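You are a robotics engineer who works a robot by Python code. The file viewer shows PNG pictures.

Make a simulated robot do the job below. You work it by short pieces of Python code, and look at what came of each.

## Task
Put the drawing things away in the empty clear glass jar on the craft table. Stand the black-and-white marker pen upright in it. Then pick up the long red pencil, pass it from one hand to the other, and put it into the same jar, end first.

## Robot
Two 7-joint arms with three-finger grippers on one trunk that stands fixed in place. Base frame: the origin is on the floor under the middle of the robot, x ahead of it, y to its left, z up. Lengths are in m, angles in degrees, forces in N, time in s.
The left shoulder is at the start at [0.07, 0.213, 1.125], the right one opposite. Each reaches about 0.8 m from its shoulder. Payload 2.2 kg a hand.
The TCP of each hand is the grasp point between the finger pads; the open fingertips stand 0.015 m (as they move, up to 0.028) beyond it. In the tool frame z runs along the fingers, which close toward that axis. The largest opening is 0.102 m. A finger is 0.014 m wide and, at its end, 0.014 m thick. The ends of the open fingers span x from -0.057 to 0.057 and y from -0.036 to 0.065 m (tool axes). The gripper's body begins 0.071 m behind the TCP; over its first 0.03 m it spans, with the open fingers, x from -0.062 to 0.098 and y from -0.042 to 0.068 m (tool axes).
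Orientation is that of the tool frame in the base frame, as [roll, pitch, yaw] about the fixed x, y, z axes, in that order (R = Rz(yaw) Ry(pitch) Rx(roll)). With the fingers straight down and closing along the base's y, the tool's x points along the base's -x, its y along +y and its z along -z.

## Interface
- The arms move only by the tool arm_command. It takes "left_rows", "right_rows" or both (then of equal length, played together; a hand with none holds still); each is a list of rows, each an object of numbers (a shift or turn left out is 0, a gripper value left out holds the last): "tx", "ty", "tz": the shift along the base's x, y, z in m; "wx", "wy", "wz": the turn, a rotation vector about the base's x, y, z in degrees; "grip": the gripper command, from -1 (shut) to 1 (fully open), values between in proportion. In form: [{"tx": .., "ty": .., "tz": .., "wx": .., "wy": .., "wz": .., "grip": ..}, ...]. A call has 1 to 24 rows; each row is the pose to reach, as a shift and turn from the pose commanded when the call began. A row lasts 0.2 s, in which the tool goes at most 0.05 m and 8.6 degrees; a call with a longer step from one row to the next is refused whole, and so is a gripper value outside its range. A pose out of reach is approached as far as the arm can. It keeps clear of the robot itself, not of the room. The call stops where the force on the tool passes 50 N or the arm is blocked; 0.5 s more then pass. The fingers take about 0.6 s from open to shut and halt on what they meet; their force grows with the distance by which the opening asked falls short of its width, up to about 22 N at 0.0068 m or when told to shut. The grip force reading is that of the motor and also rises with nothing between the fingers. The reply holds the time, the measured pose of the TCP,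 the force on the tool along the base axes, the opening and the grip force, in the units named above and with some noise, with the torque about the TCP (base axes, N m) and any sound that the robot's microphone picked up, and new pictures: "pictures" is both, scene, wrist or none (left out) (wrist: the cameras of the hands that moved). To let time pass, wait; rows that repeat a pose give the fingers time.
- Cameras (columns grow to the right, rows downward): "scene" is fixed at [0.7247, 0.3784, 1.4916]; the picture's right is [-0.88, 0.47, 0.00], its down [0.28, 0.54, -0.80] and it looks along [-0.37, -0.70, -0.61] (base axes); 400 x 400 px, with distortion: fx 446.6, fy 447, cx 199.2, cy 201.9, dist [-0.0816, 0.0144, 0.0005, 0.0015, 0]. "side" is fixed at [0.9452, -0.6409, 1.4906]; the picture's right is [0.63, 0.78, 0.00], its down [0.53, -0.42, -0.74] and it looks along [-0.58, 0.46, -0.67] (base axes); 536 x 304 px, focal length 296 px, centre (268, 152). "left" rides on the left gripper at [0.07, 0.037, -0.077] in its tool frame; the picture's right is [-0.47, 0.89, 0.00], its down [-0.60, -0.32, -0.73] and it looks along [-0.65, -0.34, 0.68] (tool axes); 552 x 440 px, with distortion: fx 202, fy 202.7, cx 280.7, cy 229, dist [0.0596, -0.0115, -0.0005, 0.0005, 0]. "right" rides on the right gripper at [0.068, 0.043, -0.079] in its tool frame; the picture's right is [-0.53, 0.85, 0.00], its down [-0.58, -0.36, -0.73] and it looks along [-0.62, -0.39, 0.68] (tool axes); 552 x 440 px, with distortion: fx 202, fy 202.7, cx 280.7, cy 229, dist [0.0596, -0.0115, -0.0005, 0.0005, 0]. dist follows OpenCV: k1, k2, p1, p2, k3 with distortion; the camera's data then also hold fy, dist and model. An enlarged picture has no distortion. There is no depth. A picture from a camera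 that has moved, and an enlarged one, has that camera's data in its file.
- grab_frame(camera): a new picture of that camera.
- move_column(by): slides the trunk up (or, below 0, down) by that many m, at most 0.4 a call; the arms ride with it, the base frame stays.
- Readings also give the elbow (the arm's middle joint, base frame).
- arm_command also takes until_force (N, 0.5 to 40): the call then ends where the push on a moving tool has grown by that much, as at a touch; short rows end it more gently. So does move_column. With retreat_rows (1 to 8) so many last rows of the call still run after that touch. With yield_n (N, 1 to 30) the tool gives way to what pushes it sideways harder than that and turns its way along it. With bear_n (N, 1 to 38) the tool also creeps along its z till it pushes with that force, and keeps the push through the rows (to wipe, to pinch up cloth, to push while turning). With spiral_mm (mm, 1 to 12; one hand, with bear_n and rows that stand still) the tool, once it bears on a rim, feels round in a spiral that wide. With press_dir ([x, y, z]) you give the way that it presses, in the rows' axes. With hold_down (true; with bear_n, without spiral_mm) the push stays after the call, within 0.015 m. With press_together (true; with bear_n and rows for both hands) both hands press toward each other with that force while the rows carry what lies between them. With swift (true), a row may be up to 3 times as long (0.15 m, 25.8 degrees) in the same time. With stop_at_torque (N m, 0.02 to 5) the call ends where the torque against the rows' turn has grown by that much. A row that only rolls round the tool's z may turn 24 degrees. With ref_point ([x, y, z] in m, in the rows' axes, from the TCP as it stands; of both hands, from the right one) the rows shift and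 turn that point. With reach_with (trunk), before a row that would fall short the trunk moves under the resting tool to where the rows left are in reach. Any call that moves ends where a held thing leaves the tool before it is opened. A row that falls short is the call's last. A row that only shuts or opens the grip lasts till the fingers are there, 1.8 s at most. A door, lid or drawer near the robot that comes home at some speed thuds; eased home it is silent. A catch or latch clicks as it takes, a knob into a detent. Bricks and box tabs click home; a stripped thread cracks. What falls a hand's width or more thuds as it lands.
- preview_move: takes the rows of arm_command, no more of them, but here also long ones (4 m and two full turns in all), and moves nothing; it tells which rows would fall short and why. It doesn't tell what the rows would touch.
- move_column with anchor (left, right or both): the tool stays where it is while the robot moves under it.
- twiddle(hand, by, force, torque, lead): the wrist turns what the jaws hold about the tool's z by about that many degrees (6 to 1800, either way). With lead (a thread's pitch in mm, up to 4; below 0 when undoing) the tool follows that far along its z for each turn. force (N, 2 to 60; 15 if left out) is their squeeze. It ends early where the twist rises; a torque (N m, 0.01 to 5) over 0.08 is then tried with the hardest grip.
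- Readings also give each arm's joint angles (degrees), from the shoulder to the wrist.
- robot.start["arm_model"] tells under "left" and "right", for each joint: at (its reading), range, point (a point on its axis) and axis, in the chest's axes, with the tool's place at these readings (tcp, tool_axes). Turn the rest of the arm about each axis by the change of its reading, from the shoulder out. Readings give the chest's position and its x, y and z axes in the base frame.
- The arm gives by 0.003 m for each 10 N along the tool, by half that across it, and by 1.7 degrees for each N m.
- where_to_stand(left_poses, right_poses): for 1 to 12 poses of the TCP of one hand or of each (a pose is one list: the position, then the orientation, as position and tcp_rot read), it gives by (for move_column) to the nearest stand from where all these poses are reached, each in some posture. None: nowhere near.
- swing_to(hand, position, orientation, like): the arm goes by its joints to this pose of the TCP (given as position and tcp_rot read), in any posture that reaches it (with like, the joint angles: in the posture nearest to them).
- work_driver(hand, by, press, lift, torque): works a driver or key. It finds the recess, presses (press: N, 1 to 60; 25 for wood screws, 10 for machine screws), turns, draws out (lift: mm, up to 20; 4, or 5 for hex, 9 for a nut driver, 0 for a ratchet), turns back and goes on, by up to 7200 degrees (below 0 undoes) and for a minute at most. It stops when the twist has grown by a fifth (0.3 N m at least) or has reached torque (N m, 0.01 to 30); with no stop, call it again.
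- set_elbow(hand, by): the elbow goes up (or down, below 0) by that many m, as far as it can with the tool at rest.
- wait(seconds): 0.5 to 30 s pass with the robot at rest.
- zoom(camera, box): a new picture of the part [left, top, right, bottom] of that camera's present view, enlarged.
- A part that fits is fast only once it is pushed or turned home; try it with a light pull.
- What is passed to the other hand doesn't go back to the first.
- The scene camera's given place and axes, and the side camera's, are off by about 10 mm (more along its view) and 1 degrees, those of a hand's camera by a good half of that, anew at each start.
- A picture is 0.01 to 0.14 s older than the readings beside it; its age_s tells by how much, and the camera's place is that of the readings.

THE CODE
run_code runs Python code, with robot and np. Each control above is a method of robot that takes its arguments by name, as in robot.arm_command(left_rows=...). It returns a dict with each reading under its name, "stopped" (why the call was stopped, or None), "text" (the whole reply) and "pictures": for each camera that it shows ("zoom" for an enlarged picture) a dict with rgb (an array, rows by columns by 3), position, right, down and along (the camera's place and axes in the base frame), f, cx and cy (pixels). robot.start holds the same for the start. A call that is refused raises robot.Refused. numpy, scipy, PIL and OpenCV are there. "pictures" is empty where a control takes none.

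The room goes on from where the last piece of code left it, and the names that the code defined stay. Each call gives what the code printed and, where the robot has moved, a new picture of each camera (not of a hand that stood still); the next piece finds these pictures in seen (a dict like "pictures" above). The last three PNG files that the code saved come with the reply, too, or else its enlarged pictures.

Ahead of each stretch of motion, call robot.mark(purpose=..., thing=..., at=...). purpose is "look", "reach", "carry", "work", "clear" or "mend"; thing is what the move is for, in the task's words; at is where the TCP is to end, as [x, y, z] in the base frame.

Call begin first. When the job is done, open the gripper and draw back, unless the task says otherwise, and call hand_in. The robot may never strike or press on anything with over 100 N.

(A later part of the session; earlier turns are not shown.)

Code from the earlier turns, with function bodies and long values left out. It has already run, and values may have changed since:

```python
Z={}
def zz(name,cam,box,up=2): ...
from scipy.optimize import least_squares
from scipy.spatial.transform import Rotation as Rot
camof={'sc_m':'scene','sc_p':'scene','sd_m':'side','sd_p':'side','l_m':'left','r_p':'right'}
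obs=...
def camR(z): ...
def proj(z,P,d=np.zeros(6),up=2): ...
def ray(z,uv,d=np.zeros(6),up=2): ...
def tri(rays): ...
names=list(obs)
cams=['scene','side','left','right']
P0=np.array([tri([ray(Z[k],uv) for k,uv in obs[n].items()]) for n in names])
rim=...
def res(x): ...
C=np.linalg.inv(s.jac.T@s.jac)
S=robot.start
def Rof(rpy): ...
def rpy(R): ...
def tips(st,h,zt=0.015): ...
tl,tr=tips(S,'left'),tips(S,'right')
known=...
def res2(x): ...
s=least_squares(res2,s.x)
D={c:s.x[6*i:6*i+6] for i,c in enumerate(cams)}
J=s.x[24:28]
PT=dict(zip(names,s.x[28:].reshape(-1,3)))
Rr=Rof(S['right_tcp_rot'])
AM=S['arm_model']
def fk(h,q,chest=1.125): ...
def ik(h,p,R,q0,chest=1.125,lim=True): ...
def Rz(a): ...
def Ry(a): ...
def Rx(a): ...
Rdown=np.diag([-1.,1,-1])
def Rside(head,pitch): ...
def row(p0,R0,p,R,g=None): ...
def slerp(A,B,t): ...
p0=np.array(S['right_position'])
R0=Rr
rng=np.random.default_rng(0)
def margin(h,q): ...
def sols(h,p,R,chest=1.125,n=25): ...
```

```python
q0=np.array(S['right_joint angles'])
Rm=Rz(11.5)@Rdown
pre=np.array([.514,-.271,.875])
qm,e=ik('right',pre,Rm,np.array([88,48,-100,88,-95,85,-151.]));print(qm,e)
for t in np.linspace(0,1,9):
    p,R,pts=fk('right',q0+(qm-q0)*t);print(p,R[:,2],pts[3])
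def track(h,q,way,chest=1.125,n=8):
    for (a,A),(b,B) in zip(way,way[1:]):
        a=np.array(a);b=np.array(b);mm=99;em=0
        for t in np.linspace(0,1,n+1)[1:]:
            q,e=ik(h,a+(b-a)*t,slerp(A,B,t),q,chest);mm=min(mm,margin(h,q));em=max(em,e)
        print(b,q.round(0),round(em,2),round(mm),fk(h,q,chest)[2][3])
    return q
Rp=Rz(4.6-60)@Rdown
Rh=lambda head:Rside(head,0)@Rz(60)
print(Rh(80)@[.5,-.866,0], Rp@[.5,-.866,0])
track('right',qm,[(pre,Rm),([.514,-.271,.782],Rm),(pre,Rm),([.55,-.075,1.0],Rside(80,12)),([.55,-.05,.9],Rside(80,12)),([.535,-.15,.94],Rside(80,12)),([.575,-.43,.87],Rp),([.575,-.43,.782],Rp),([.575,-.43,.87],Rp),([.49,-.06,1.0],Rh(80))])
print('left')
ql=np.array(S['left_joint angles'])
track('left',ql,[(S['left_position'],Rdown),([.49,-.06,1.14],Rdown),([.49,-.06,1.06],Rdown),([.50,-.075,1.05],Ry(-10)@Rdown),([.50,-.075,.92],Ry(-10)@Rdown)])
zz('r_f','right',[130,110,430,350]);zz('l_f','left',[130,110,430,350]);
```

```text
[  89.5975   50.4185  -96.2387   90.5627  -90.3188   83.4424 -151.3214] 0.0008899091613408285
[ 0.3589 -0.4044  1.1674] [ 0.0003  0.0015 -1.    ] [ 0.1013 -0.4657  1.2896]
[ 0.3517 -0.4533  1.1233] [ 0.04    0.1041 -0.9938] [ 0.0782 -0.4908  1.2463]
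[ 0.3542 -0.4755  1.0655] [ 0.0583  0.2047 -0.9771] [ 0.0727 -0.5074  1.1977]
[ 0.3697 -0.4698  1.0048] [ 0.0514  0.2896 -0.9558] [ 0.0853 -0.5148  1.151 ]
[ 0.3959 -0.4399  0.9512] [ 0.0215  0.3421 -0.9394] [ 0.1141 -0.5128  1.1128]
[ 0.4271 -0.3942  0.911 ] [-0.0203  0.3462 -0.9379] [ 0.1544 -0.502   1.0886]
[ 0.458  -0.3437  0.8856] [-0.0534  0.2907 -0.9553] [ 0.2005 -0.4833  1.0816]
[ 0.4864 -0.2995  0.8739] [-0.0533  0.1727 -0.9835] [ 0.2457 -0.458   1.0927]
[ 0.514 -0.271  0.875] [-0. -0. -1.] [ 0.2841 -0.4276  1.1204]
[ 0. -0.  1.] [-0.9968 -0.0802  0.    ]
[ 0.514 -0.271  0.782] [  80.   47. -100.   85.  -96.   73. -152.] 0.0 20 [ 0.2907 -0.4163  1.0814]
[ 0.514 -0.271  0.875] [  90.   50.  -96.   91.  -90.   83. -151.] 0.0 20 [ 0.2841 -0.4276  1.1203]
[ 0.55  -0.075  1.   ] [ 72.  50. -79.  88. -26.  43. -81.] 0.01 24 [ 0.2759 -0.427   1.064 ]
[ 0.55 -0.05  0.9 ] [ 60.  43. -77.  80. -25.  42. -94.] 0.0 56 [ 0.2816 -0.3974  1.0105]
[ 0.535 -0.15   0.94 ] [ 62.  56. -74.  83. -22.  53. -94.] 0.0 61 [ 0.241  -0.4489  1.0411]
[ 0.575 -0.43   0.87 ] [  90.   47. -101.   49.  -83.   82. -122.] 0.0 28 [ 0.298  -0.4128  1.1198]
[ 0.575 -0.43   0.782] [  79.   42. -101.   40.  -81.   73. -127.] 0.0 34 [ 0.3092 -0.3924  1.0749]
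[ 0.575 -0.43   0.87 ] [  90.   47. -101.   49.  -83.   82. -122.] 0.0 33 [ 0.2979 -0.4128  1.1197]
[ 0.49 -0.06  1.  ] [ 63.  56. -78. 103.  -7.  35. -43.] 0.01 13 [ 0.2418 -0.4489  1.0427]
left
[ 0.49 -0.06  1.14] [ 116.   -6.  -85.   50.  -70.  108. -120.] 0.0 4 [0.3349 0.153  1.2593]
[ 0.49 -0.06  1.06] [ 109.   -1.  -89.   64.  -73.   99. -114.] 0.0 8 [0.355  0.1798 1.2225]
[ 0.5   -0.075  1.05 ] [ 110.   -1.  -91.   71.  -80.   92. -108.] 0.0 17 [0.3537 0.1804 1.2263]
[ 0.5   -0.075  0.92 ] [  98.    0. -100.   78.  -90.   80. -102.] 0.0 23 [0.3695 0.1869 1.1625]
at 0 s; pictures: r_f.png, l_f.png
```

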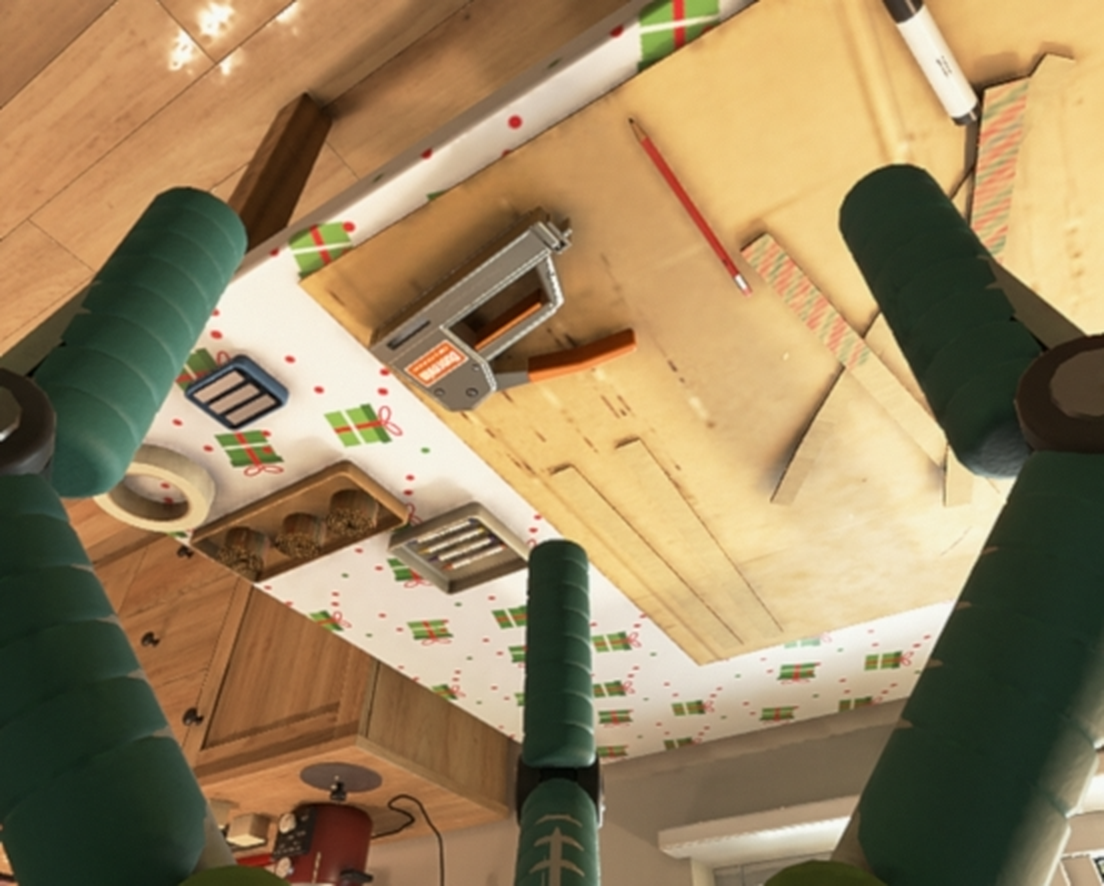

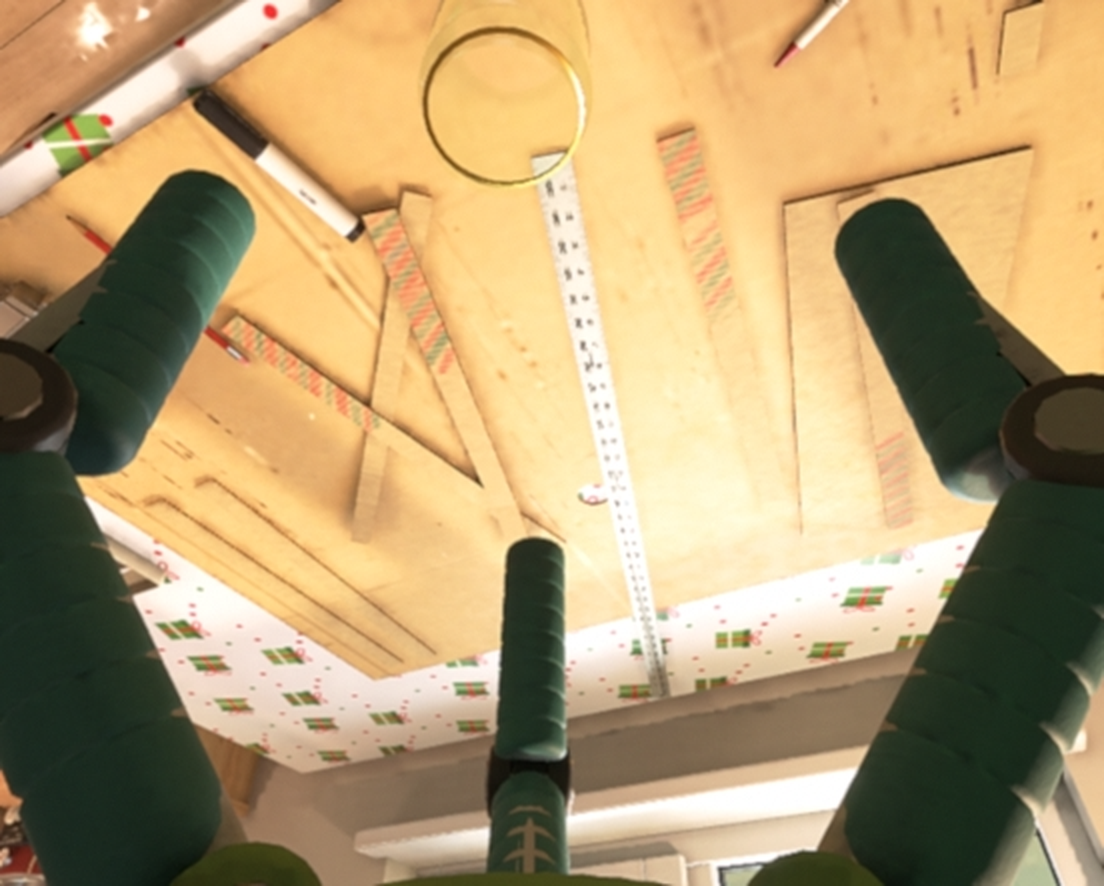

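```python
robot.mark(purpose='reach',thing='black-and-white marker pen',at=[.512,-.272,.783])
pre=np.array([.512,-.272,.855])
st=robot.swing_to(hand='right',position=pre.tolist(),orientation=rpy(Rm).tolist(),like=[87,49,-97,90,-91,81,-151])
print(st['text'])
S1=st
zz('r1_a','right',[130,40,430,330]);zz('sc1','scene',[70,180,210,320]);zz('sd1','side',[215,130,345,230])
```

```text
time: 3.9
left_position: [0.4764, -0.0084, 1.1805]
left_tcp_rot: [180.0, 0.0, -179.9]
left_force: [0.1, 0.7, 0.3]
left_ft_torque: [0.03, 0.02, -0.02]
left_opening: 0.1003
left_grip_force: 0.0
left_joint angles: [120.2, 2.8, -83.1, 57.1, -67.6, 112.4, -119.3]
left_elbow: [0.3275, 0.2001, 1.2778]
right_position: [0.511, -0.272, 0.8549]
right_tcp_rot: [179.9, 0.3, -168.2]
right_force: [-0.4, -0.4, 0.3]
right_ft_torque: [-0.02, 0.01, -0.03]
right_opening: 0.0995
right_grip_force: 0.1
right_joint angles: [86.7, 50.8, -95.4, 90.9, -92.2, 81.9, -151.4]
right_elbow: [0.282, -0.4293, 1.1066]
trunk travel left (down, up): [-0.662, 0.278]
chest position: [0.0, -0.0001, 1.1236]
chest axes: [[1.0, 0.0, 0.0], [0.0, 1.0, 0.0], [0.0, 0.0, 1.0]]
at 4 s; pictures: scene, right, side, r1_a.png, sc1.png, sd1.png
```

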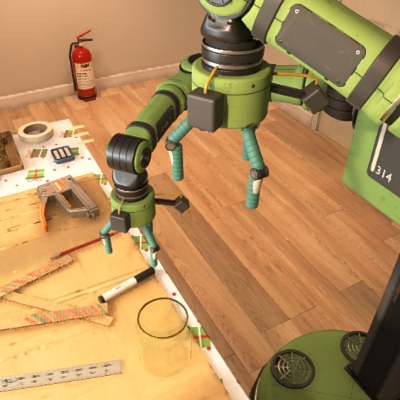

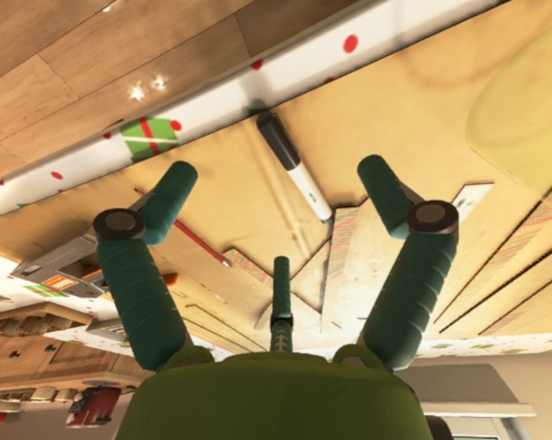

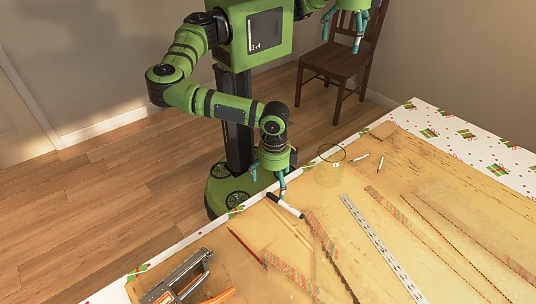

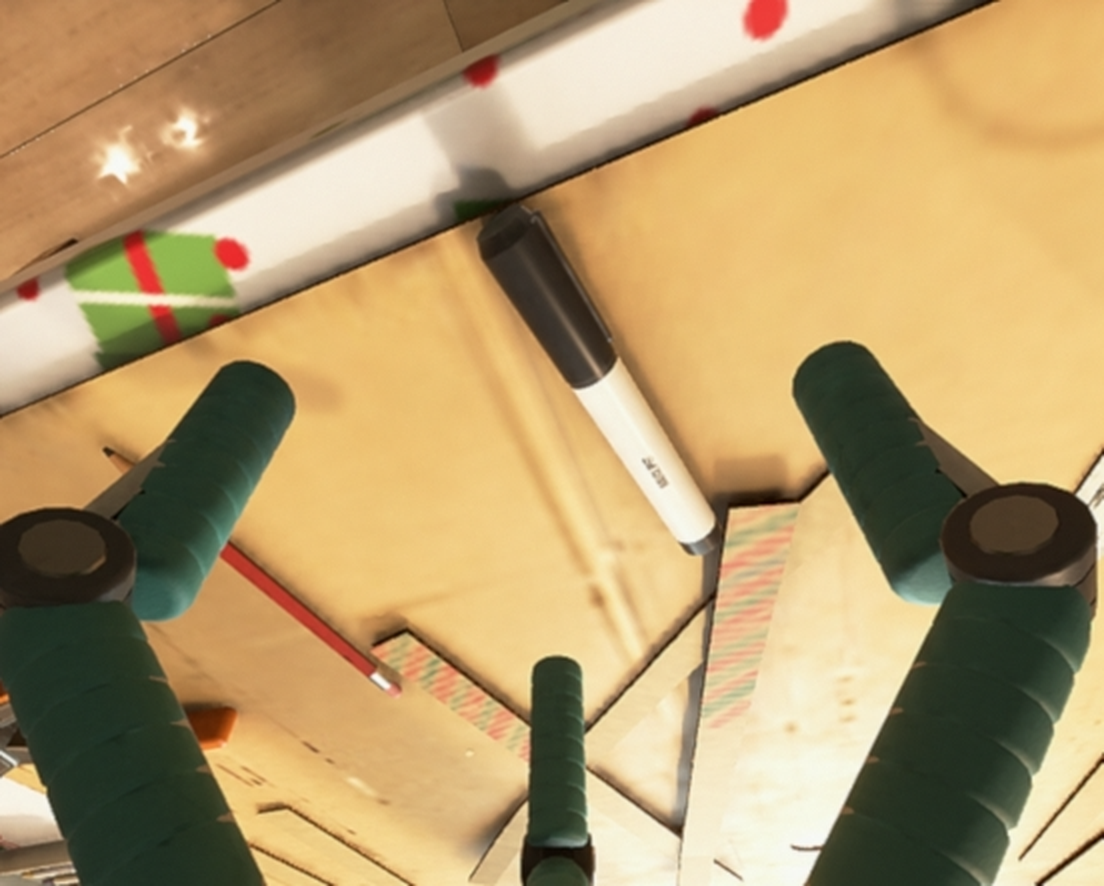

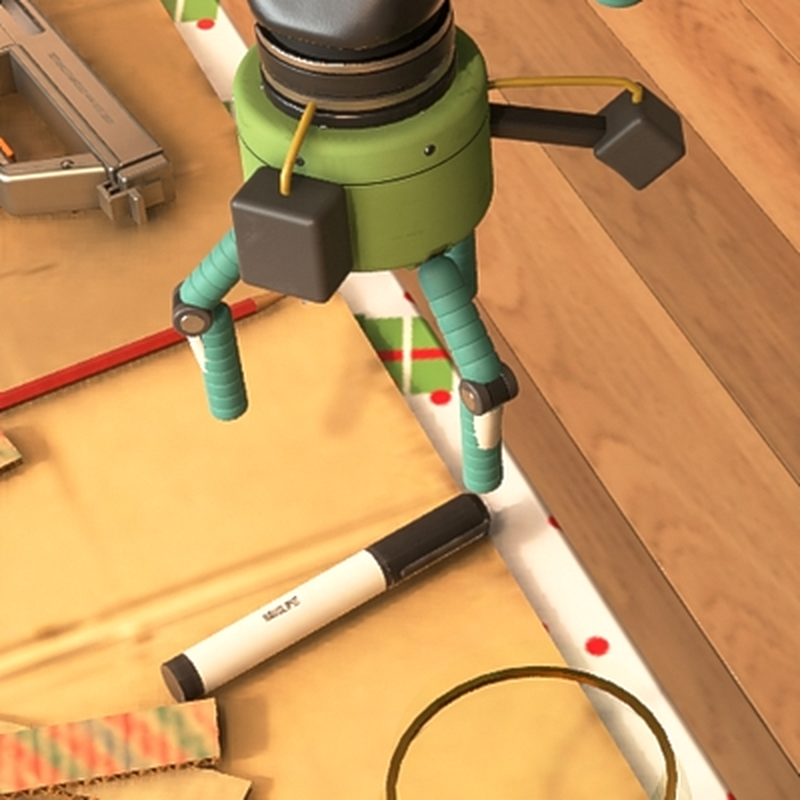

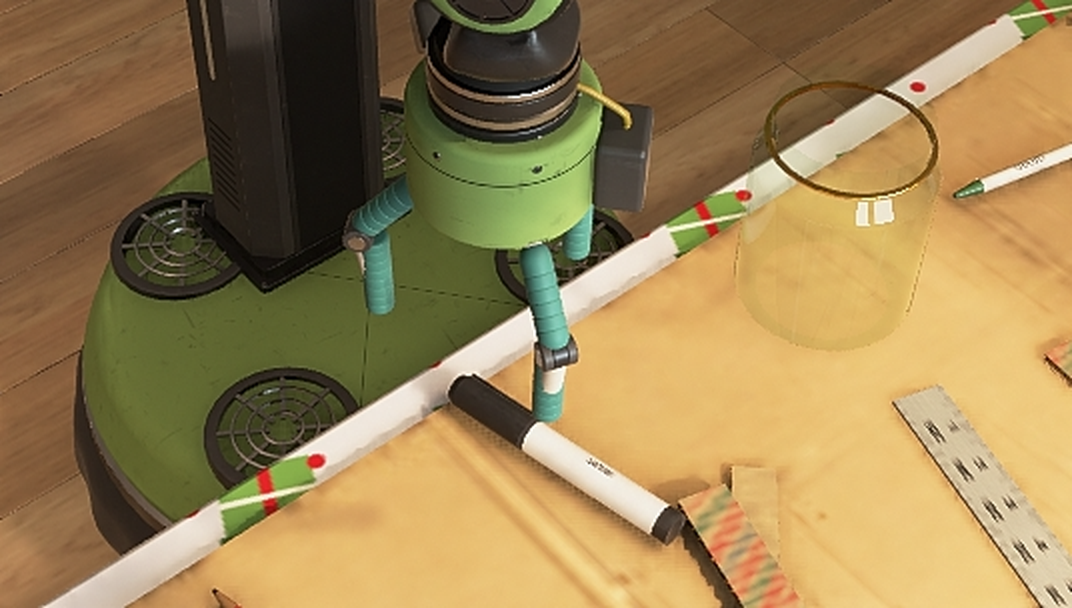

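```python
camof.update(r1_a='right',sc1='scene',sd1='side',l_f='left',r_f='right')
def dW(k,Dc):
    R=camR(Z[k]);d=Dc[camof[k]];return np.r_[R@d[:3],R@d[3:]]
for n,uv in dict(m_back=(703,543),m_cap=(505,231),p_tip=(104,448),p_end=(398,692),cA=(372,649),cB=(408,631),c1=(729,509),c2=(799,504),d1=(765,15),d2=(231,254)).items():obs[n]['r1_a']=uv
obs['d2']['sc1']=(440,397);obs['d3']['r_f']=(515,122);obs['p_tip']['l_f']=(67,216);obs['p_end']['l_f']=(247,360);obs['d2']['l_f']=(105,121)
t1=tips(S1,'right')
known+= [('sc1',t1[0],(484,484)),('sc1',t1[1],(229,411)),('sd1',t1[0],(578,253)),('sd1',t1[1],(548,413)),('sd1',t1[2],(381,306)),
 ('r1_a',t1[0],(832,375)),('r1_a',t1[1],(557,668)),('r1_a',t1[2],(257,394)),('l_f',tl[0],(880,236)),('l_f',tl[1],(535,551)),('l_f',tl[2],(210,206))]
def res3(x):
    Dc={c:x[6*i:6*i+6] for i,c in enumerate(cams)};P=x[28:].reshape(-1,3);J=x[24:28];r=[]
    dd={k:dW(k,Dc) for k in camof}
    for n,p in zip(names,P):
        for k,uv in obs[n].items(): r+=list((proj(Z[k],p,dd[k])[0]-uv)/(2.5 if n[0]!='m' else 5))
    for k,l in rim.items():
        for uv in l:
            o,v=ray(Z[k],uv,dd[k]);p=o+v*(J[2]-o[2])/v[2];r.append((np.linalg.norm(p[:2]-J[:2])-J[3])/0.0008)
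    for c in cams:
        s=1 if c in('scene','side') else .55
        r+=list(Dc[c][:3]/(np.array([.007,.007,.014])*s))+list(Dc[c][3:]/np.radians(0.7*s))
    for k,p,uv in known:r+=list((proj(Z[k],p,dd[k])[0]-uv)/(4 if k[0] in 'glr' else 2.5))
    return np.array(r)
def solve(x0):
    global s,Dc,J,PT
    s=least_squares(res3,x0,x_scale=0.01);print(s.cost,len(s.fun));Dc={c:s.x[6*i:6*i+6] for i,c in enumerate(cams)}
    for c in cams:print(c,Dc[c][:3],np.degrees(Dc[c][3:]))
    J=s.x[24:28];print('jar',J);PT=dict(zip(names,s.x[28:].reshape(-1,3)))
    for n in names:print(n,PT[n])
    print(np.sqrt(np.diag(np.linalg.inv(s.jac.T@s.jac)))[24:40])
solve(np.r_[np.zeros(24),s.x[24:]])
for k,p,uv in known: print(k,proj(Z[k],p,dW(k,Dc))[0]-uv)
def onz(k,uv,z):
    o,v=ray(Z[k],uv,dW(k,Dc));return o+v*(z-o[2])/v[2]
def width(k,a,b,P):
    o,v=ray(Z[k],a,dW(k,Dc));o,w=ray(Z[k],b,dW(k,Dc));return np.linalg.norm(v-w)*np.linalg.norm(P-o)
zc=PT['m_cap'][2]
pc=onz('sc_m',(349,157),zc);print('cap edge',pc,np.linalg.norm(pc-PT['m_cap']))
print('barrel',width('r1_a',(577,391),(618,363),pc),'cap',width('r1_a',(569,384),(616,352),pc))
```

```text
31.142339598841172 212
scene [0.0003 0.0048 0.0175] [-0.377   0.5774 -0.5486]
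side [ 0.0034 -0.0009  0.0136] [-0.5862 -0.3812 -0.0894]
left [ 0.0029 -0.0012 -0.0161] [-0.289  -0.0841 -0.2869]
right [-0.0005 -0.0005 -0.0098] [ 0.0925  0.243  -0.1608]
jar [ 0.5439 -0.0735  0.8658  0.0412]
m_back [ 0.6111 -0.2463  0.7634]
m_cap [ 0.481  -0.2731  0.7633]
p_tip [ 0.4993 -0.4338  0.7565]
p_end [ 0.6725 -0.4195  0.7563]
cA [ 0.6325 -0.4101  0.7579]
cB [ 0.6271 -0.3868  0.7583]
c1 [ 0.5997 -0.2338  0.7613]
c2 [ 0.6064 -0.2089  0.761 ]
c3 [ 0.5993 -0.1958  0.7572]
c4 [ 0.6131 -0.1814  0.757 ]
r1 [ 0.6199 -0.1025  0.7551]
r2 [ 0.628  -0.0756  0.7545]
d1 [ 0.4642 -0.2021  0.7495]
d2 [ 0.4639 -0.3516  0.749 ]
d3 [ 0.464  -0.5014  0.7494]
[0.0005 0.0005 0.0007 0.0002 0.0009 0.0009 0.0013 0.0008 0.0009 0.0016 0.0007 0.0007 0.0009 0.0007 0.0008 0.001 ]
gl [-0.218  -0.1287]
gl [5.0656 2.5543]
gr [-1.9579  0.4095]
gr [ 0.8779 -3.1141]
gr [ 3.0417 -0.5668]
gr2 [-2.5379 -4.1989]
gr2 [ 3.4363 -1.9103]
sc1 [-2.7399 -2.5313]
sc1 [ 2.7636 -0.4495]
sd1 [-3.1756  0.6174]
sd1 [-0.713  -1.4396]
sd1 [2.3216 1.0198]
r1_a [-6.1995  0.3947]
r1_a [ 1.4532 -2.6007]
r1_a [8.8421 0.4446]
l_f [-0.3504 -1.6887]
l_f [ 0.6593 -0.0317]
l_f [0.9967 1.4074]
cap edge [ 0.5242 -0.2635  0.7633] 0.044291378257181185
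barrel 0.014637372284247026 cap 0.016699746625659803
at 4 s; pictures: none, as the robot has not moved
```

```python
cmd={'right':[pre.copy(),Rm.copy()],'left':[np.array(S['left_position']),Rof(S['left_tcp_rot'])]}
def show(st,hs=('right',)):
    print('t',st['time'],'stopped',st['stopped'],[l for l in st['text'].split('\n') if not l.startswith(('left_','right_','chest','trunk','time'))])
    for h in hs:print(h,*[st[h+'_'+k] for k in ('position','tcp_rot','force','ft_torque','opening','grip_force','joint angles')])
def mkrows(h,poses): return [row(cmd[h][0],cmd[h][1],*p) for p in poses]
def go(right=None,left=None,**kw):
    a={h:p for h,p in (('right',right),('left',left)) if p}
    st=robot.arm_command(**{h+'_rows':mkrows(h,p) for h,p in a.items()},**kw)
    for h,p in a.items():
        cmd[h]=[np.array(p[-1][0]),p[-1][1]] if not st['stopped'] else [np.array(st[h+'_position']),Rof(st[h+'_tcp_rot'])]
    show(st,tuple(a));return st
u=PT['m_back']-PT['m_cap'];u[2]=0;u/=np.linalg.norm(u);nrm=np.array([-u[1],u[0],0])
g=PT['m_cap']+0.029*u-0.0055*nrm;g[2]=0.783;print(g)
robot.mark(purpose='reach',thing='black-and-white marker pen',at=g.tolist())
poses=[(np.r_[pre[:2]+(g-pre)[:2]*min(1,2*t),pre[2]+(g-pre)[2]*t],Rm,gr) for t,gr in [(.15,.6),(.42,.2),(.7,.1),(.9,.1),(1,.1)]]
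st=go(right=poses)
if not st['stopped'] and abs(st['right_force'][2])<5:
    st=go(right=[(g,Rm,-1)])
S2=st
zz('r2','right',[170,100,400,320]);zz('sc2','scene',[90,220,190,320]);zz('sd2','side',[235,165,325,225])
```

```text
[ 0.5105 -0.2726  0.783 ]
t 5.4 stopped None ["right joints allow a turn about the tool's z of: [320.0, -20.0]"]
right [0.5118, -0.2719, 0.7835] [179.9, 0.3, -168.2] [0.6, 0.4, 0.3] [-0.01, 0.0, 0.01] 0.0538 0.0 [78.9, 48.3, -97.4, 86.4, -96.6, 73.8, -152.2]
t 6.1 stopped None ["right joints allow a turn about the tool's z of: [320.0, -20.0]"]
right [0.5119, -0.272, 0.7834] [179.9, 0.3, -168.2] [0.1, 0.6, -0.4] [0.0, 0.01, 0.0] 0.0273 22.1 [78.9, 48.3, -97.4, 86.4, -96.6, 73.8, -152.2]
at 6 s; pictures: scene, right, side, r2.png, sc2.png, sd2.png
```

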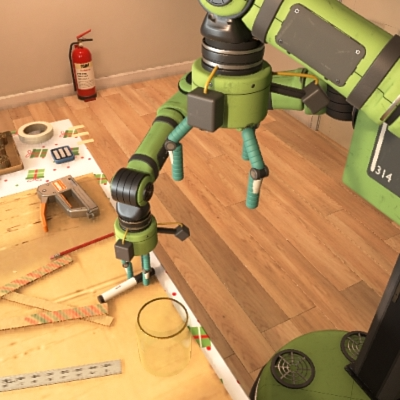

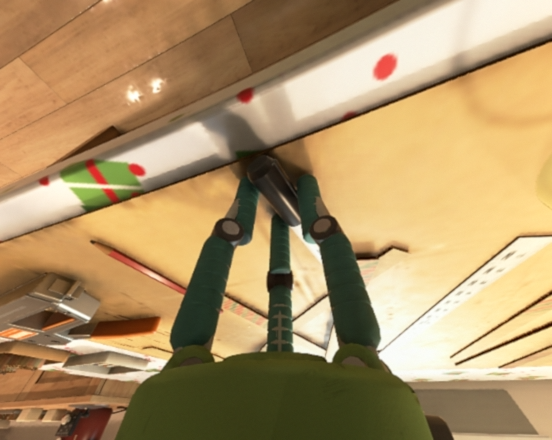

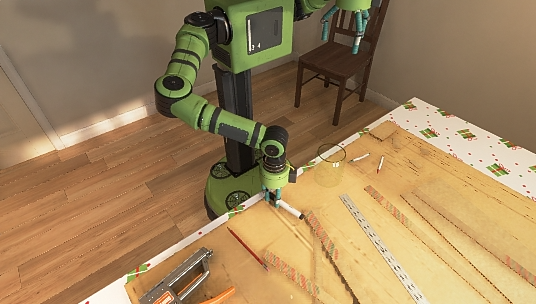

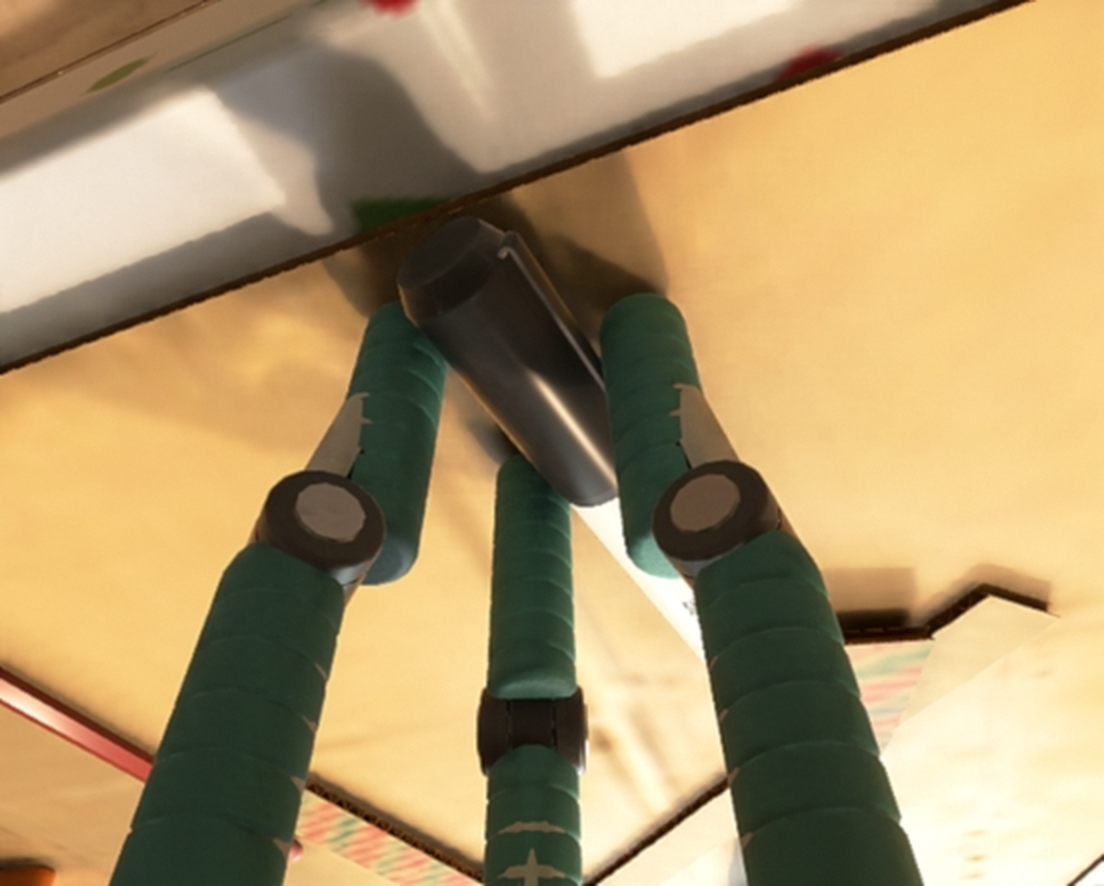

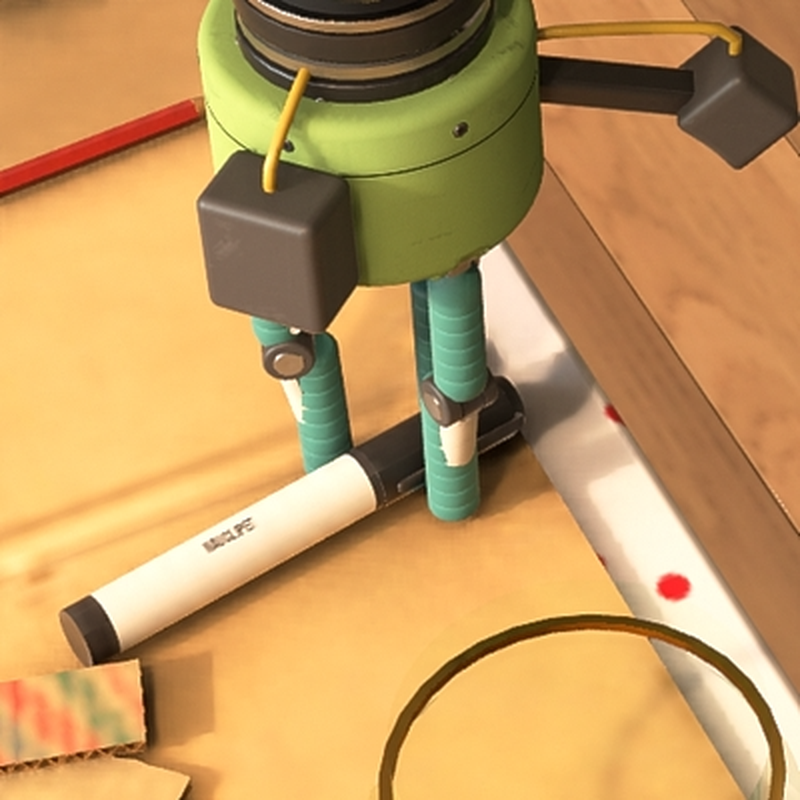

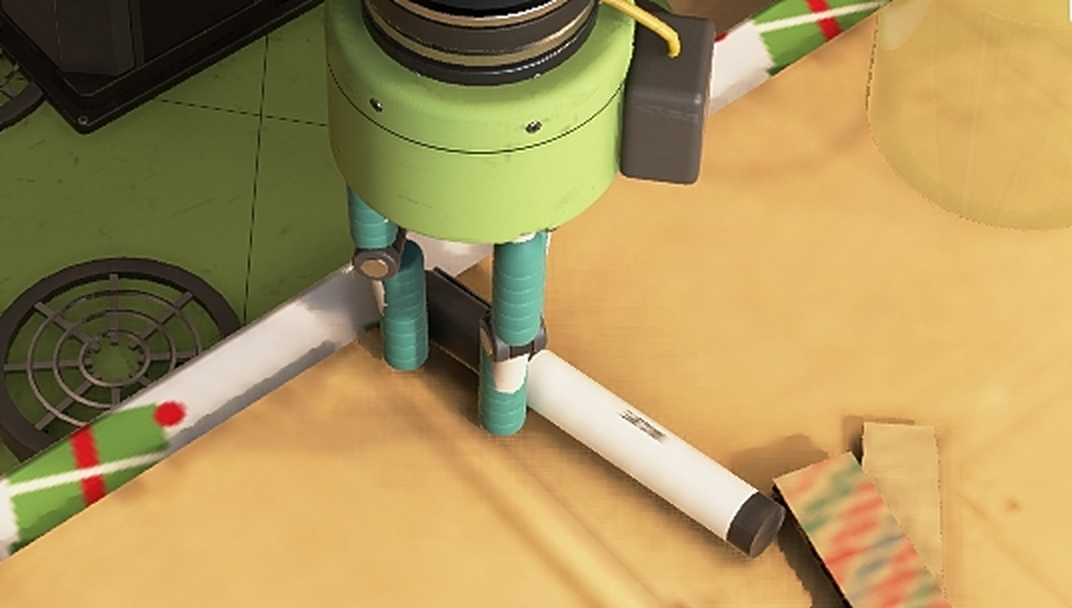

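```python
def hand_pts(op):
    r=op/2+.007;rk=r+.009;L=.051;zk=-.0715+np.sqrt(L*L-(rk-.032)**2);out=[]
    for a in (90,210,330):
        e=np.array([np.cos(np.radians(a)),np.sin(np.radians(a)),0])
        for t in np.linspace(0,1,15):
            out.append(np.r_[e*r+[0,0,zk+t*.045],.007]);out.append(np.r_[e*(rk+(.032-rk)*t)+[0,0,zk+(-.0715-zk)*t],.008])
        out.append(np.r_[e*rk+[0,0,zk],.011]);out.append(np.r_[e*(r+.006)+[0,0,zk+.015],.006])
    for a in np.linspace(0,6.28,24):out.append([.044*np.cos(a),.044*np.sin(a),-.075,.004])
    return np.array(out)
def rimclear(p,R,op):
    H=hand_pts(op);W=H[:,:3]@R.T+p;rr=np.linalg.norm(W[:,:2]-J[:2],axis=1)
    return (np.hypot(rr-J[3],np.maximum(W[:,2]-J[2],0))-H[:,3]-.0015).min()
mb=np.array([-.103,.005,.021]);mt=np.array([.030,.005,.021])
head=75;Rj=Rside(head,13);hd=Rz(head)@[1,0,0];ax=Rj[:,0]
def pose_at(depth):  # marker length below the rim
    return np.r_[J[:2],J[2]]+hd*.0265-ax*depth-Rj@mb
for dep in (.06,.065,.07,.075,.08):
    p=pose_at(dep);print(dep,p,p+Rj@mb,[round(rimclear(p,Rj,o),4) for o in (.027,.036,.044)])
def ss(t):t=np.clip(t,0,1);return t*t*(3-2*t)
def trap(t,a=.2):
    t=np.clip(t,0,1);v=1/(1-a)
    return v*t*t/(2*a) if t<a else (1-v*(1-t)**2/(2*a) if t>1-a else v*(t-a/2))
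pfin=pose_at(.072)
pab=np.r_[J[:2],J[2]+.02]+hd*.010-Rj@mb;print(pab)
N=21;poses=[]
for i in range(1,N+1):
    t=i/N;p=g+(pab-g)*ss((t-.1)/.9);p[2]=g[2]+(pab[2]-g[2])*trap(t/.8,.25)
    R=slerp(Rm,Rj,trap((t-.13)/.87,.15));poses.append((p,R))
    b=p+R@mb;print(i,p,b,round(np.linalg.norm(b[:2]-J[:2]),3))
pv=robot.preview_move(right_rows=mkrows('right',poses+[(pfin,Rj)]));print(pv['text'])
if 'short' not in pv['text']:
    robot.mark(purpose='carry',thing='black-and-white marker pen',at=pfin.tolist())
    S3=go(right=poses)
    zz('sc3','scene',[80,200,260,380]);zz('sd3','side',[260,80,400,195]);zz('r3','right',[170,120,450,350])
```

```text
0.06 [ 0.5431 -0.0571  0.9124] [ 0.5473 -0.061   0.8073] [np.float64(0.0155), np.float64(0.0117), np.float64(0.0084)]
0.065 [ 0.5428 -0.0582  0.9075] [ 0.547  -0.0621  0.8025] [np.float64(0.0108), np.float64(0.007), np.float64(0.0038)]
0.07 [ 0.5425 -0.0592  0.9027] [ 0.5467 -0.0632  0.7976] [np.float64(0.0063), np.float64(0.0027), np.float64(-0.0003)]
0.075 [ 0.5423 -0.0603  0.8978] [ 0.5464 -0.0642  0.7927] [np.float64(0.0023), np.float64(-0.0009), np.float64(-0.0028)]
0.08 [ 0.542  -0.0614  0.8929] [ 0.5461 -0.0653  0.7878] [np.float64(-0.0005), np.float64(-0.0021), np.float64(-0.004)]
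[ 0.5423 -0.06    0.9909]
1 [ 0.5105 -0.2726  0.785 ] [ 0.6104 -0.2472  0.764 ] 0.186
2 [ 0.5105 -0.2726  0.7909] [ 0.6104 -0.2472  0.7699] 0.186
3 [ 0.5107 -0.2712  0.8007] [ 0.6106 -0.2459  0.7796] 0.185
4 [ 0.5114 -0.2666  0.8144] [ 0.6116 -0.2439  0.7919] 0.183
5 [ 0.5125 -0.2591  0.8308] [ 0.613  -0.2423  0.8048] 0.182
6 [ 0.514  -0.2492  0.8473] [ 0.6139 -0.2407  0.8155] 0.181
7 [ 0.5158 -0.2372  0.8638] [ 0.6138 -0.2367  0.8255] 0.178
8 [ 0.5179 -0.2234  0.8803] [ 0.6126 -0.2303  0.8351] 0.171
9 [ 0.5201 -0.2083  0.8968] [ 0.6104 -0.2216  0.8444] 0.162
10 [ 0.5225 -0.1922  0.9133] [ 0.6072 -0.2109  0.8537] 0.151
11 [ 0.525  -0.1756  0.9298] [ 0.6031 -0.1983  0.863 ] 0.138
12 [ 0.5275 -0.1587  0.9463] [ 0.5981 -0.1843  0.8726] 0.123
13 [ 0.5301 -0.142   0.9625] [ 0.5925 -0.1692  0.8823] 0.107
14 [ 0.5325 -0.1259  0.9755] [ 0.5862 -0.1532  0.8892] 0.09
15 [ 0.5348 -0.1107  0.9845] [ 0.5794 -0.1367  0.8929] 0.072
16 [ 0.5368 -0.0967  0.9896] [ 0.5723 -0.1202  0.8934] 0.055
17 [ 0.5387 -0.0845  0.9909] [ 0.565  -0.1041  0.8909] 0.037
18 [ 0.5402 -0.0743  0.9909] [ 0.5577 -0.0888  0.8881] 0.021
19 [ 0.5414 -0.0666  0.9909] [ 0.5513 -0.0756  0.8865] 0.008
20 [ 0.5421 -0.0617  0.9909] [ 0.5476 -0.0669  0.8859] 0.008
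21 [ 0.5423 -0.06    0.9909] [ 0.5465 -0.0639  0.8858] 0.01
every row is in reach
t 10.9 stopped None ["right joints allow a turn about the tool's z of: [310.0, -120.0]"]
right [0.5419, -0.0605, 0.9924] [-179.5, -77.1, 74.4] [0.4, 0.1, -0.1] [-0.02, -0.01, -0.05] 0.0273 22.0 [69.5, 51.6, -77.6, 96.4, -33.4, 32.6, -73.7]
at 11 s; pictures: scene, right, side, sc3.png, sd3.png, r3.png
```

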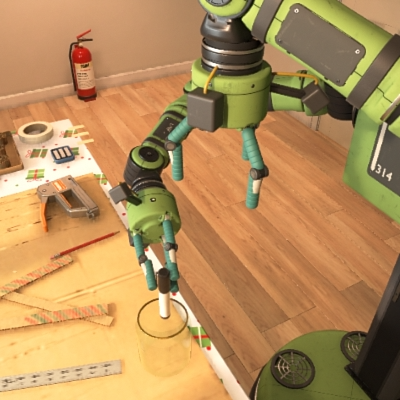

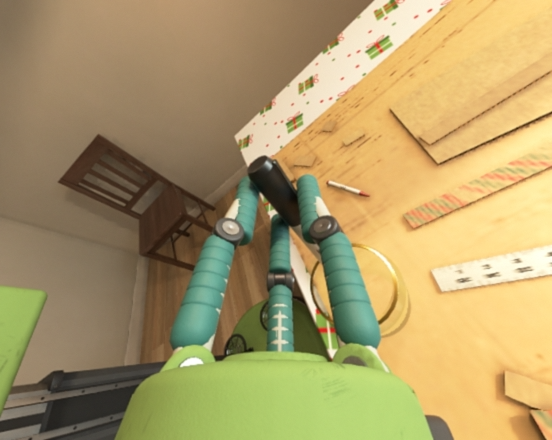

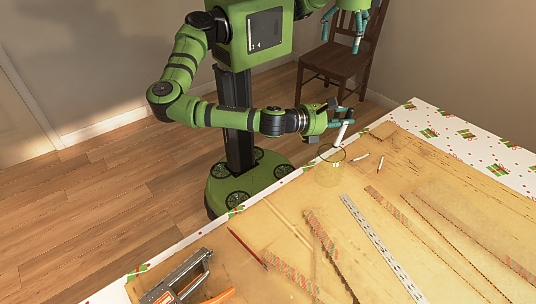

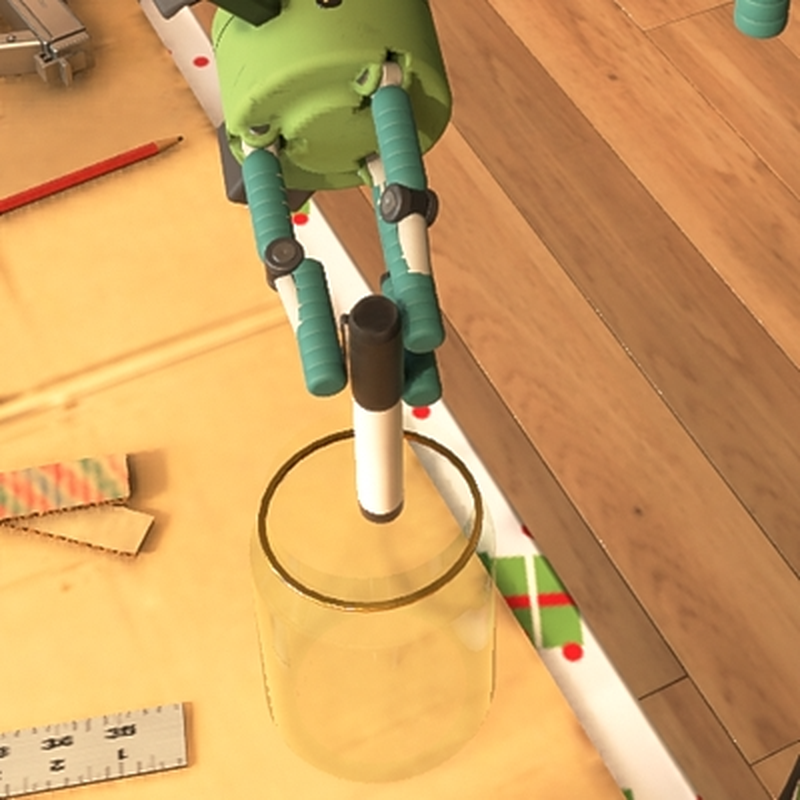

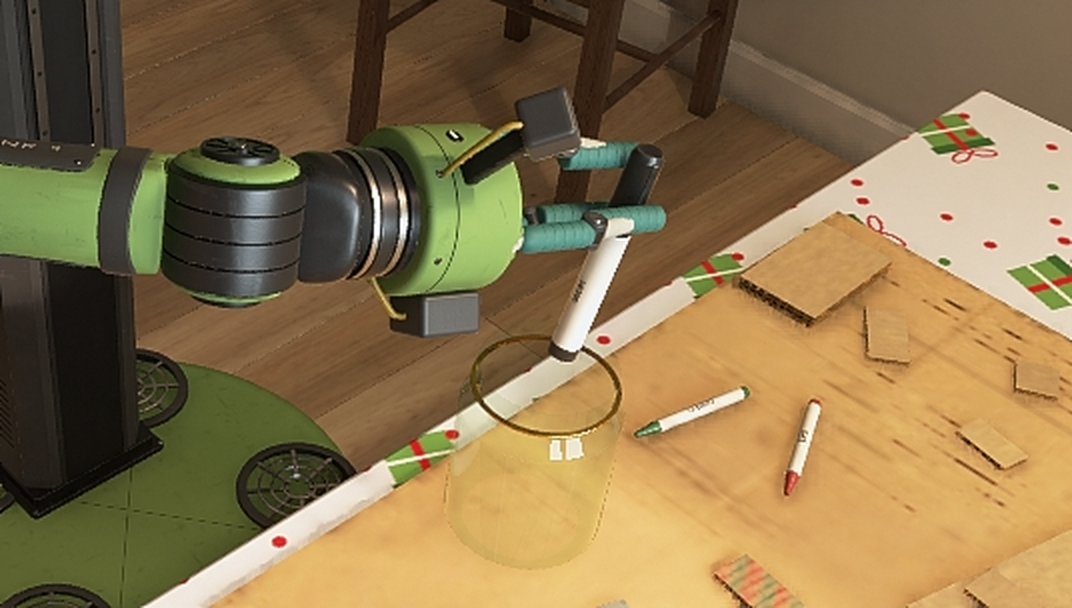

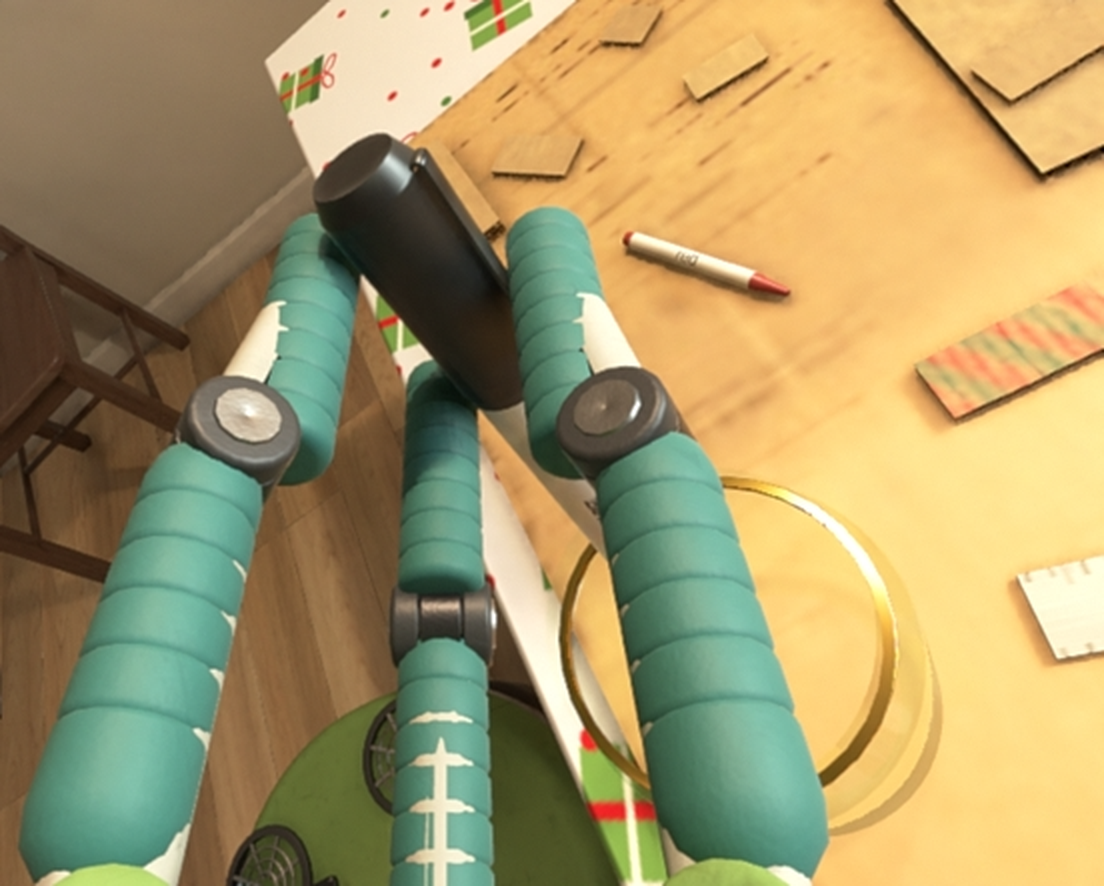

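```python
camof.update(sc3='scene',sd3='side',r3='right',r2='right',sc2='scene',sd2='side')
def T(**k): return tri([ray(Z[a],uv,dW(a,Dc)) for a,uv in k.items()])
def intool(st,h,p): return Rof(st[h+'_tcp_rot']).T@(p-np.array(st[h+'_position']))
b=T(sc3=(381,508),sd3=(562,353));t=T(sc3=(375,313),sd3=(651,152),r3=(352,167))
print(b,t,intool(S3,'right',b),intool(S3,'right',t))
print('tip +y',intool(S3,'right',T(sc3=(326,383),sd3=(664,217))))
for uv in [(566,640),(888,650),(750,485),(840,768),(610,745),(840,535)]:
    p=onz('r3',uv,J[2]);print(p,np.linalg.norm(p[:2]-J[:2]))
for k,uv in [('sc_m',(535,777)),('sd_m',(660,355)),('l_m',(800,114))]:
    p=onz(k,uv,.753);print('base',np.linalg.norm(p[:2]-J[:2]))
```

```text
[ 0.5433 -0.0625  0.8831] [ 0.5537 -0.0359  1.017 ] [-0.1069  0.0021  0.0229] [0.03   0.0049 0.0207]
tip +y [0.0011 0.0228 0.0277]
[ 0.508  -0.0531  0.8658] 0.041305949856769775
[ 0.5779 -0.0955  0.8658] 0.04054872502819501
[ 0.5751 -0.0429  0.8658] 0.04373889325328168
[ 0.5536 -0.1123  0.8658] 0.03993176615605539
[ 0.5063 -0.0836  0.8658] 0.03893287835863077
[ 0.5856 -0.067   0.8658] 0.04221275188443286
base 0.04445464495592856
base 0.041911529105409
base 0.045693782872280264
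at 11 s; pictures: none, as the robot has not moved
```

```python
pfin=pose_at(.0695)
robot.mark(purpose='carry',thing='black-and-white marker pen',at=pfin.tolist())
st=go(right=[(pab+(pfin-pab)*t,Rj) for t in (.1,.3,.52,.72,.87,.96,1)])
print(rimclear(np.array(st['right_position']),Rof(st['right_tcp_rot']),.040))
zz('sc4','scene',[110,250,240,380]);zz('sd4','side',[280,110,390,195])
if not st['stopped'] and np.linalg.norm(st['right_force'])<2.5:
    robot.mark(purpose='clear',thing='black-and-white marker pen',at=pfin.tolist())
    st=go(right=[(pfin,Rj,-.18),(pfin+[0,0,.001],Rj,-.18)])
    zz('sd5','side',[280,110,390,195]);zz('sc5','scene',[110,250,240,380])
```

```text
t 12.5 stopped None ["right joints allow a turn about the tool's z of: [320.0, -100.0]"]
right [0.5415, -0.0604, 0.912] [179.5, -78.2, 75.5] [0.4, 1.0, 13.8] [0.38, 0.1, -0.05] 0.0268 22.3 [56.0, 47.1, -72.2, 88.6, -31.2, 35.0, -87.6]
0.010405080316167168
at 13 s; pictures: scene, right, side, sc4.png, sd4.png
```

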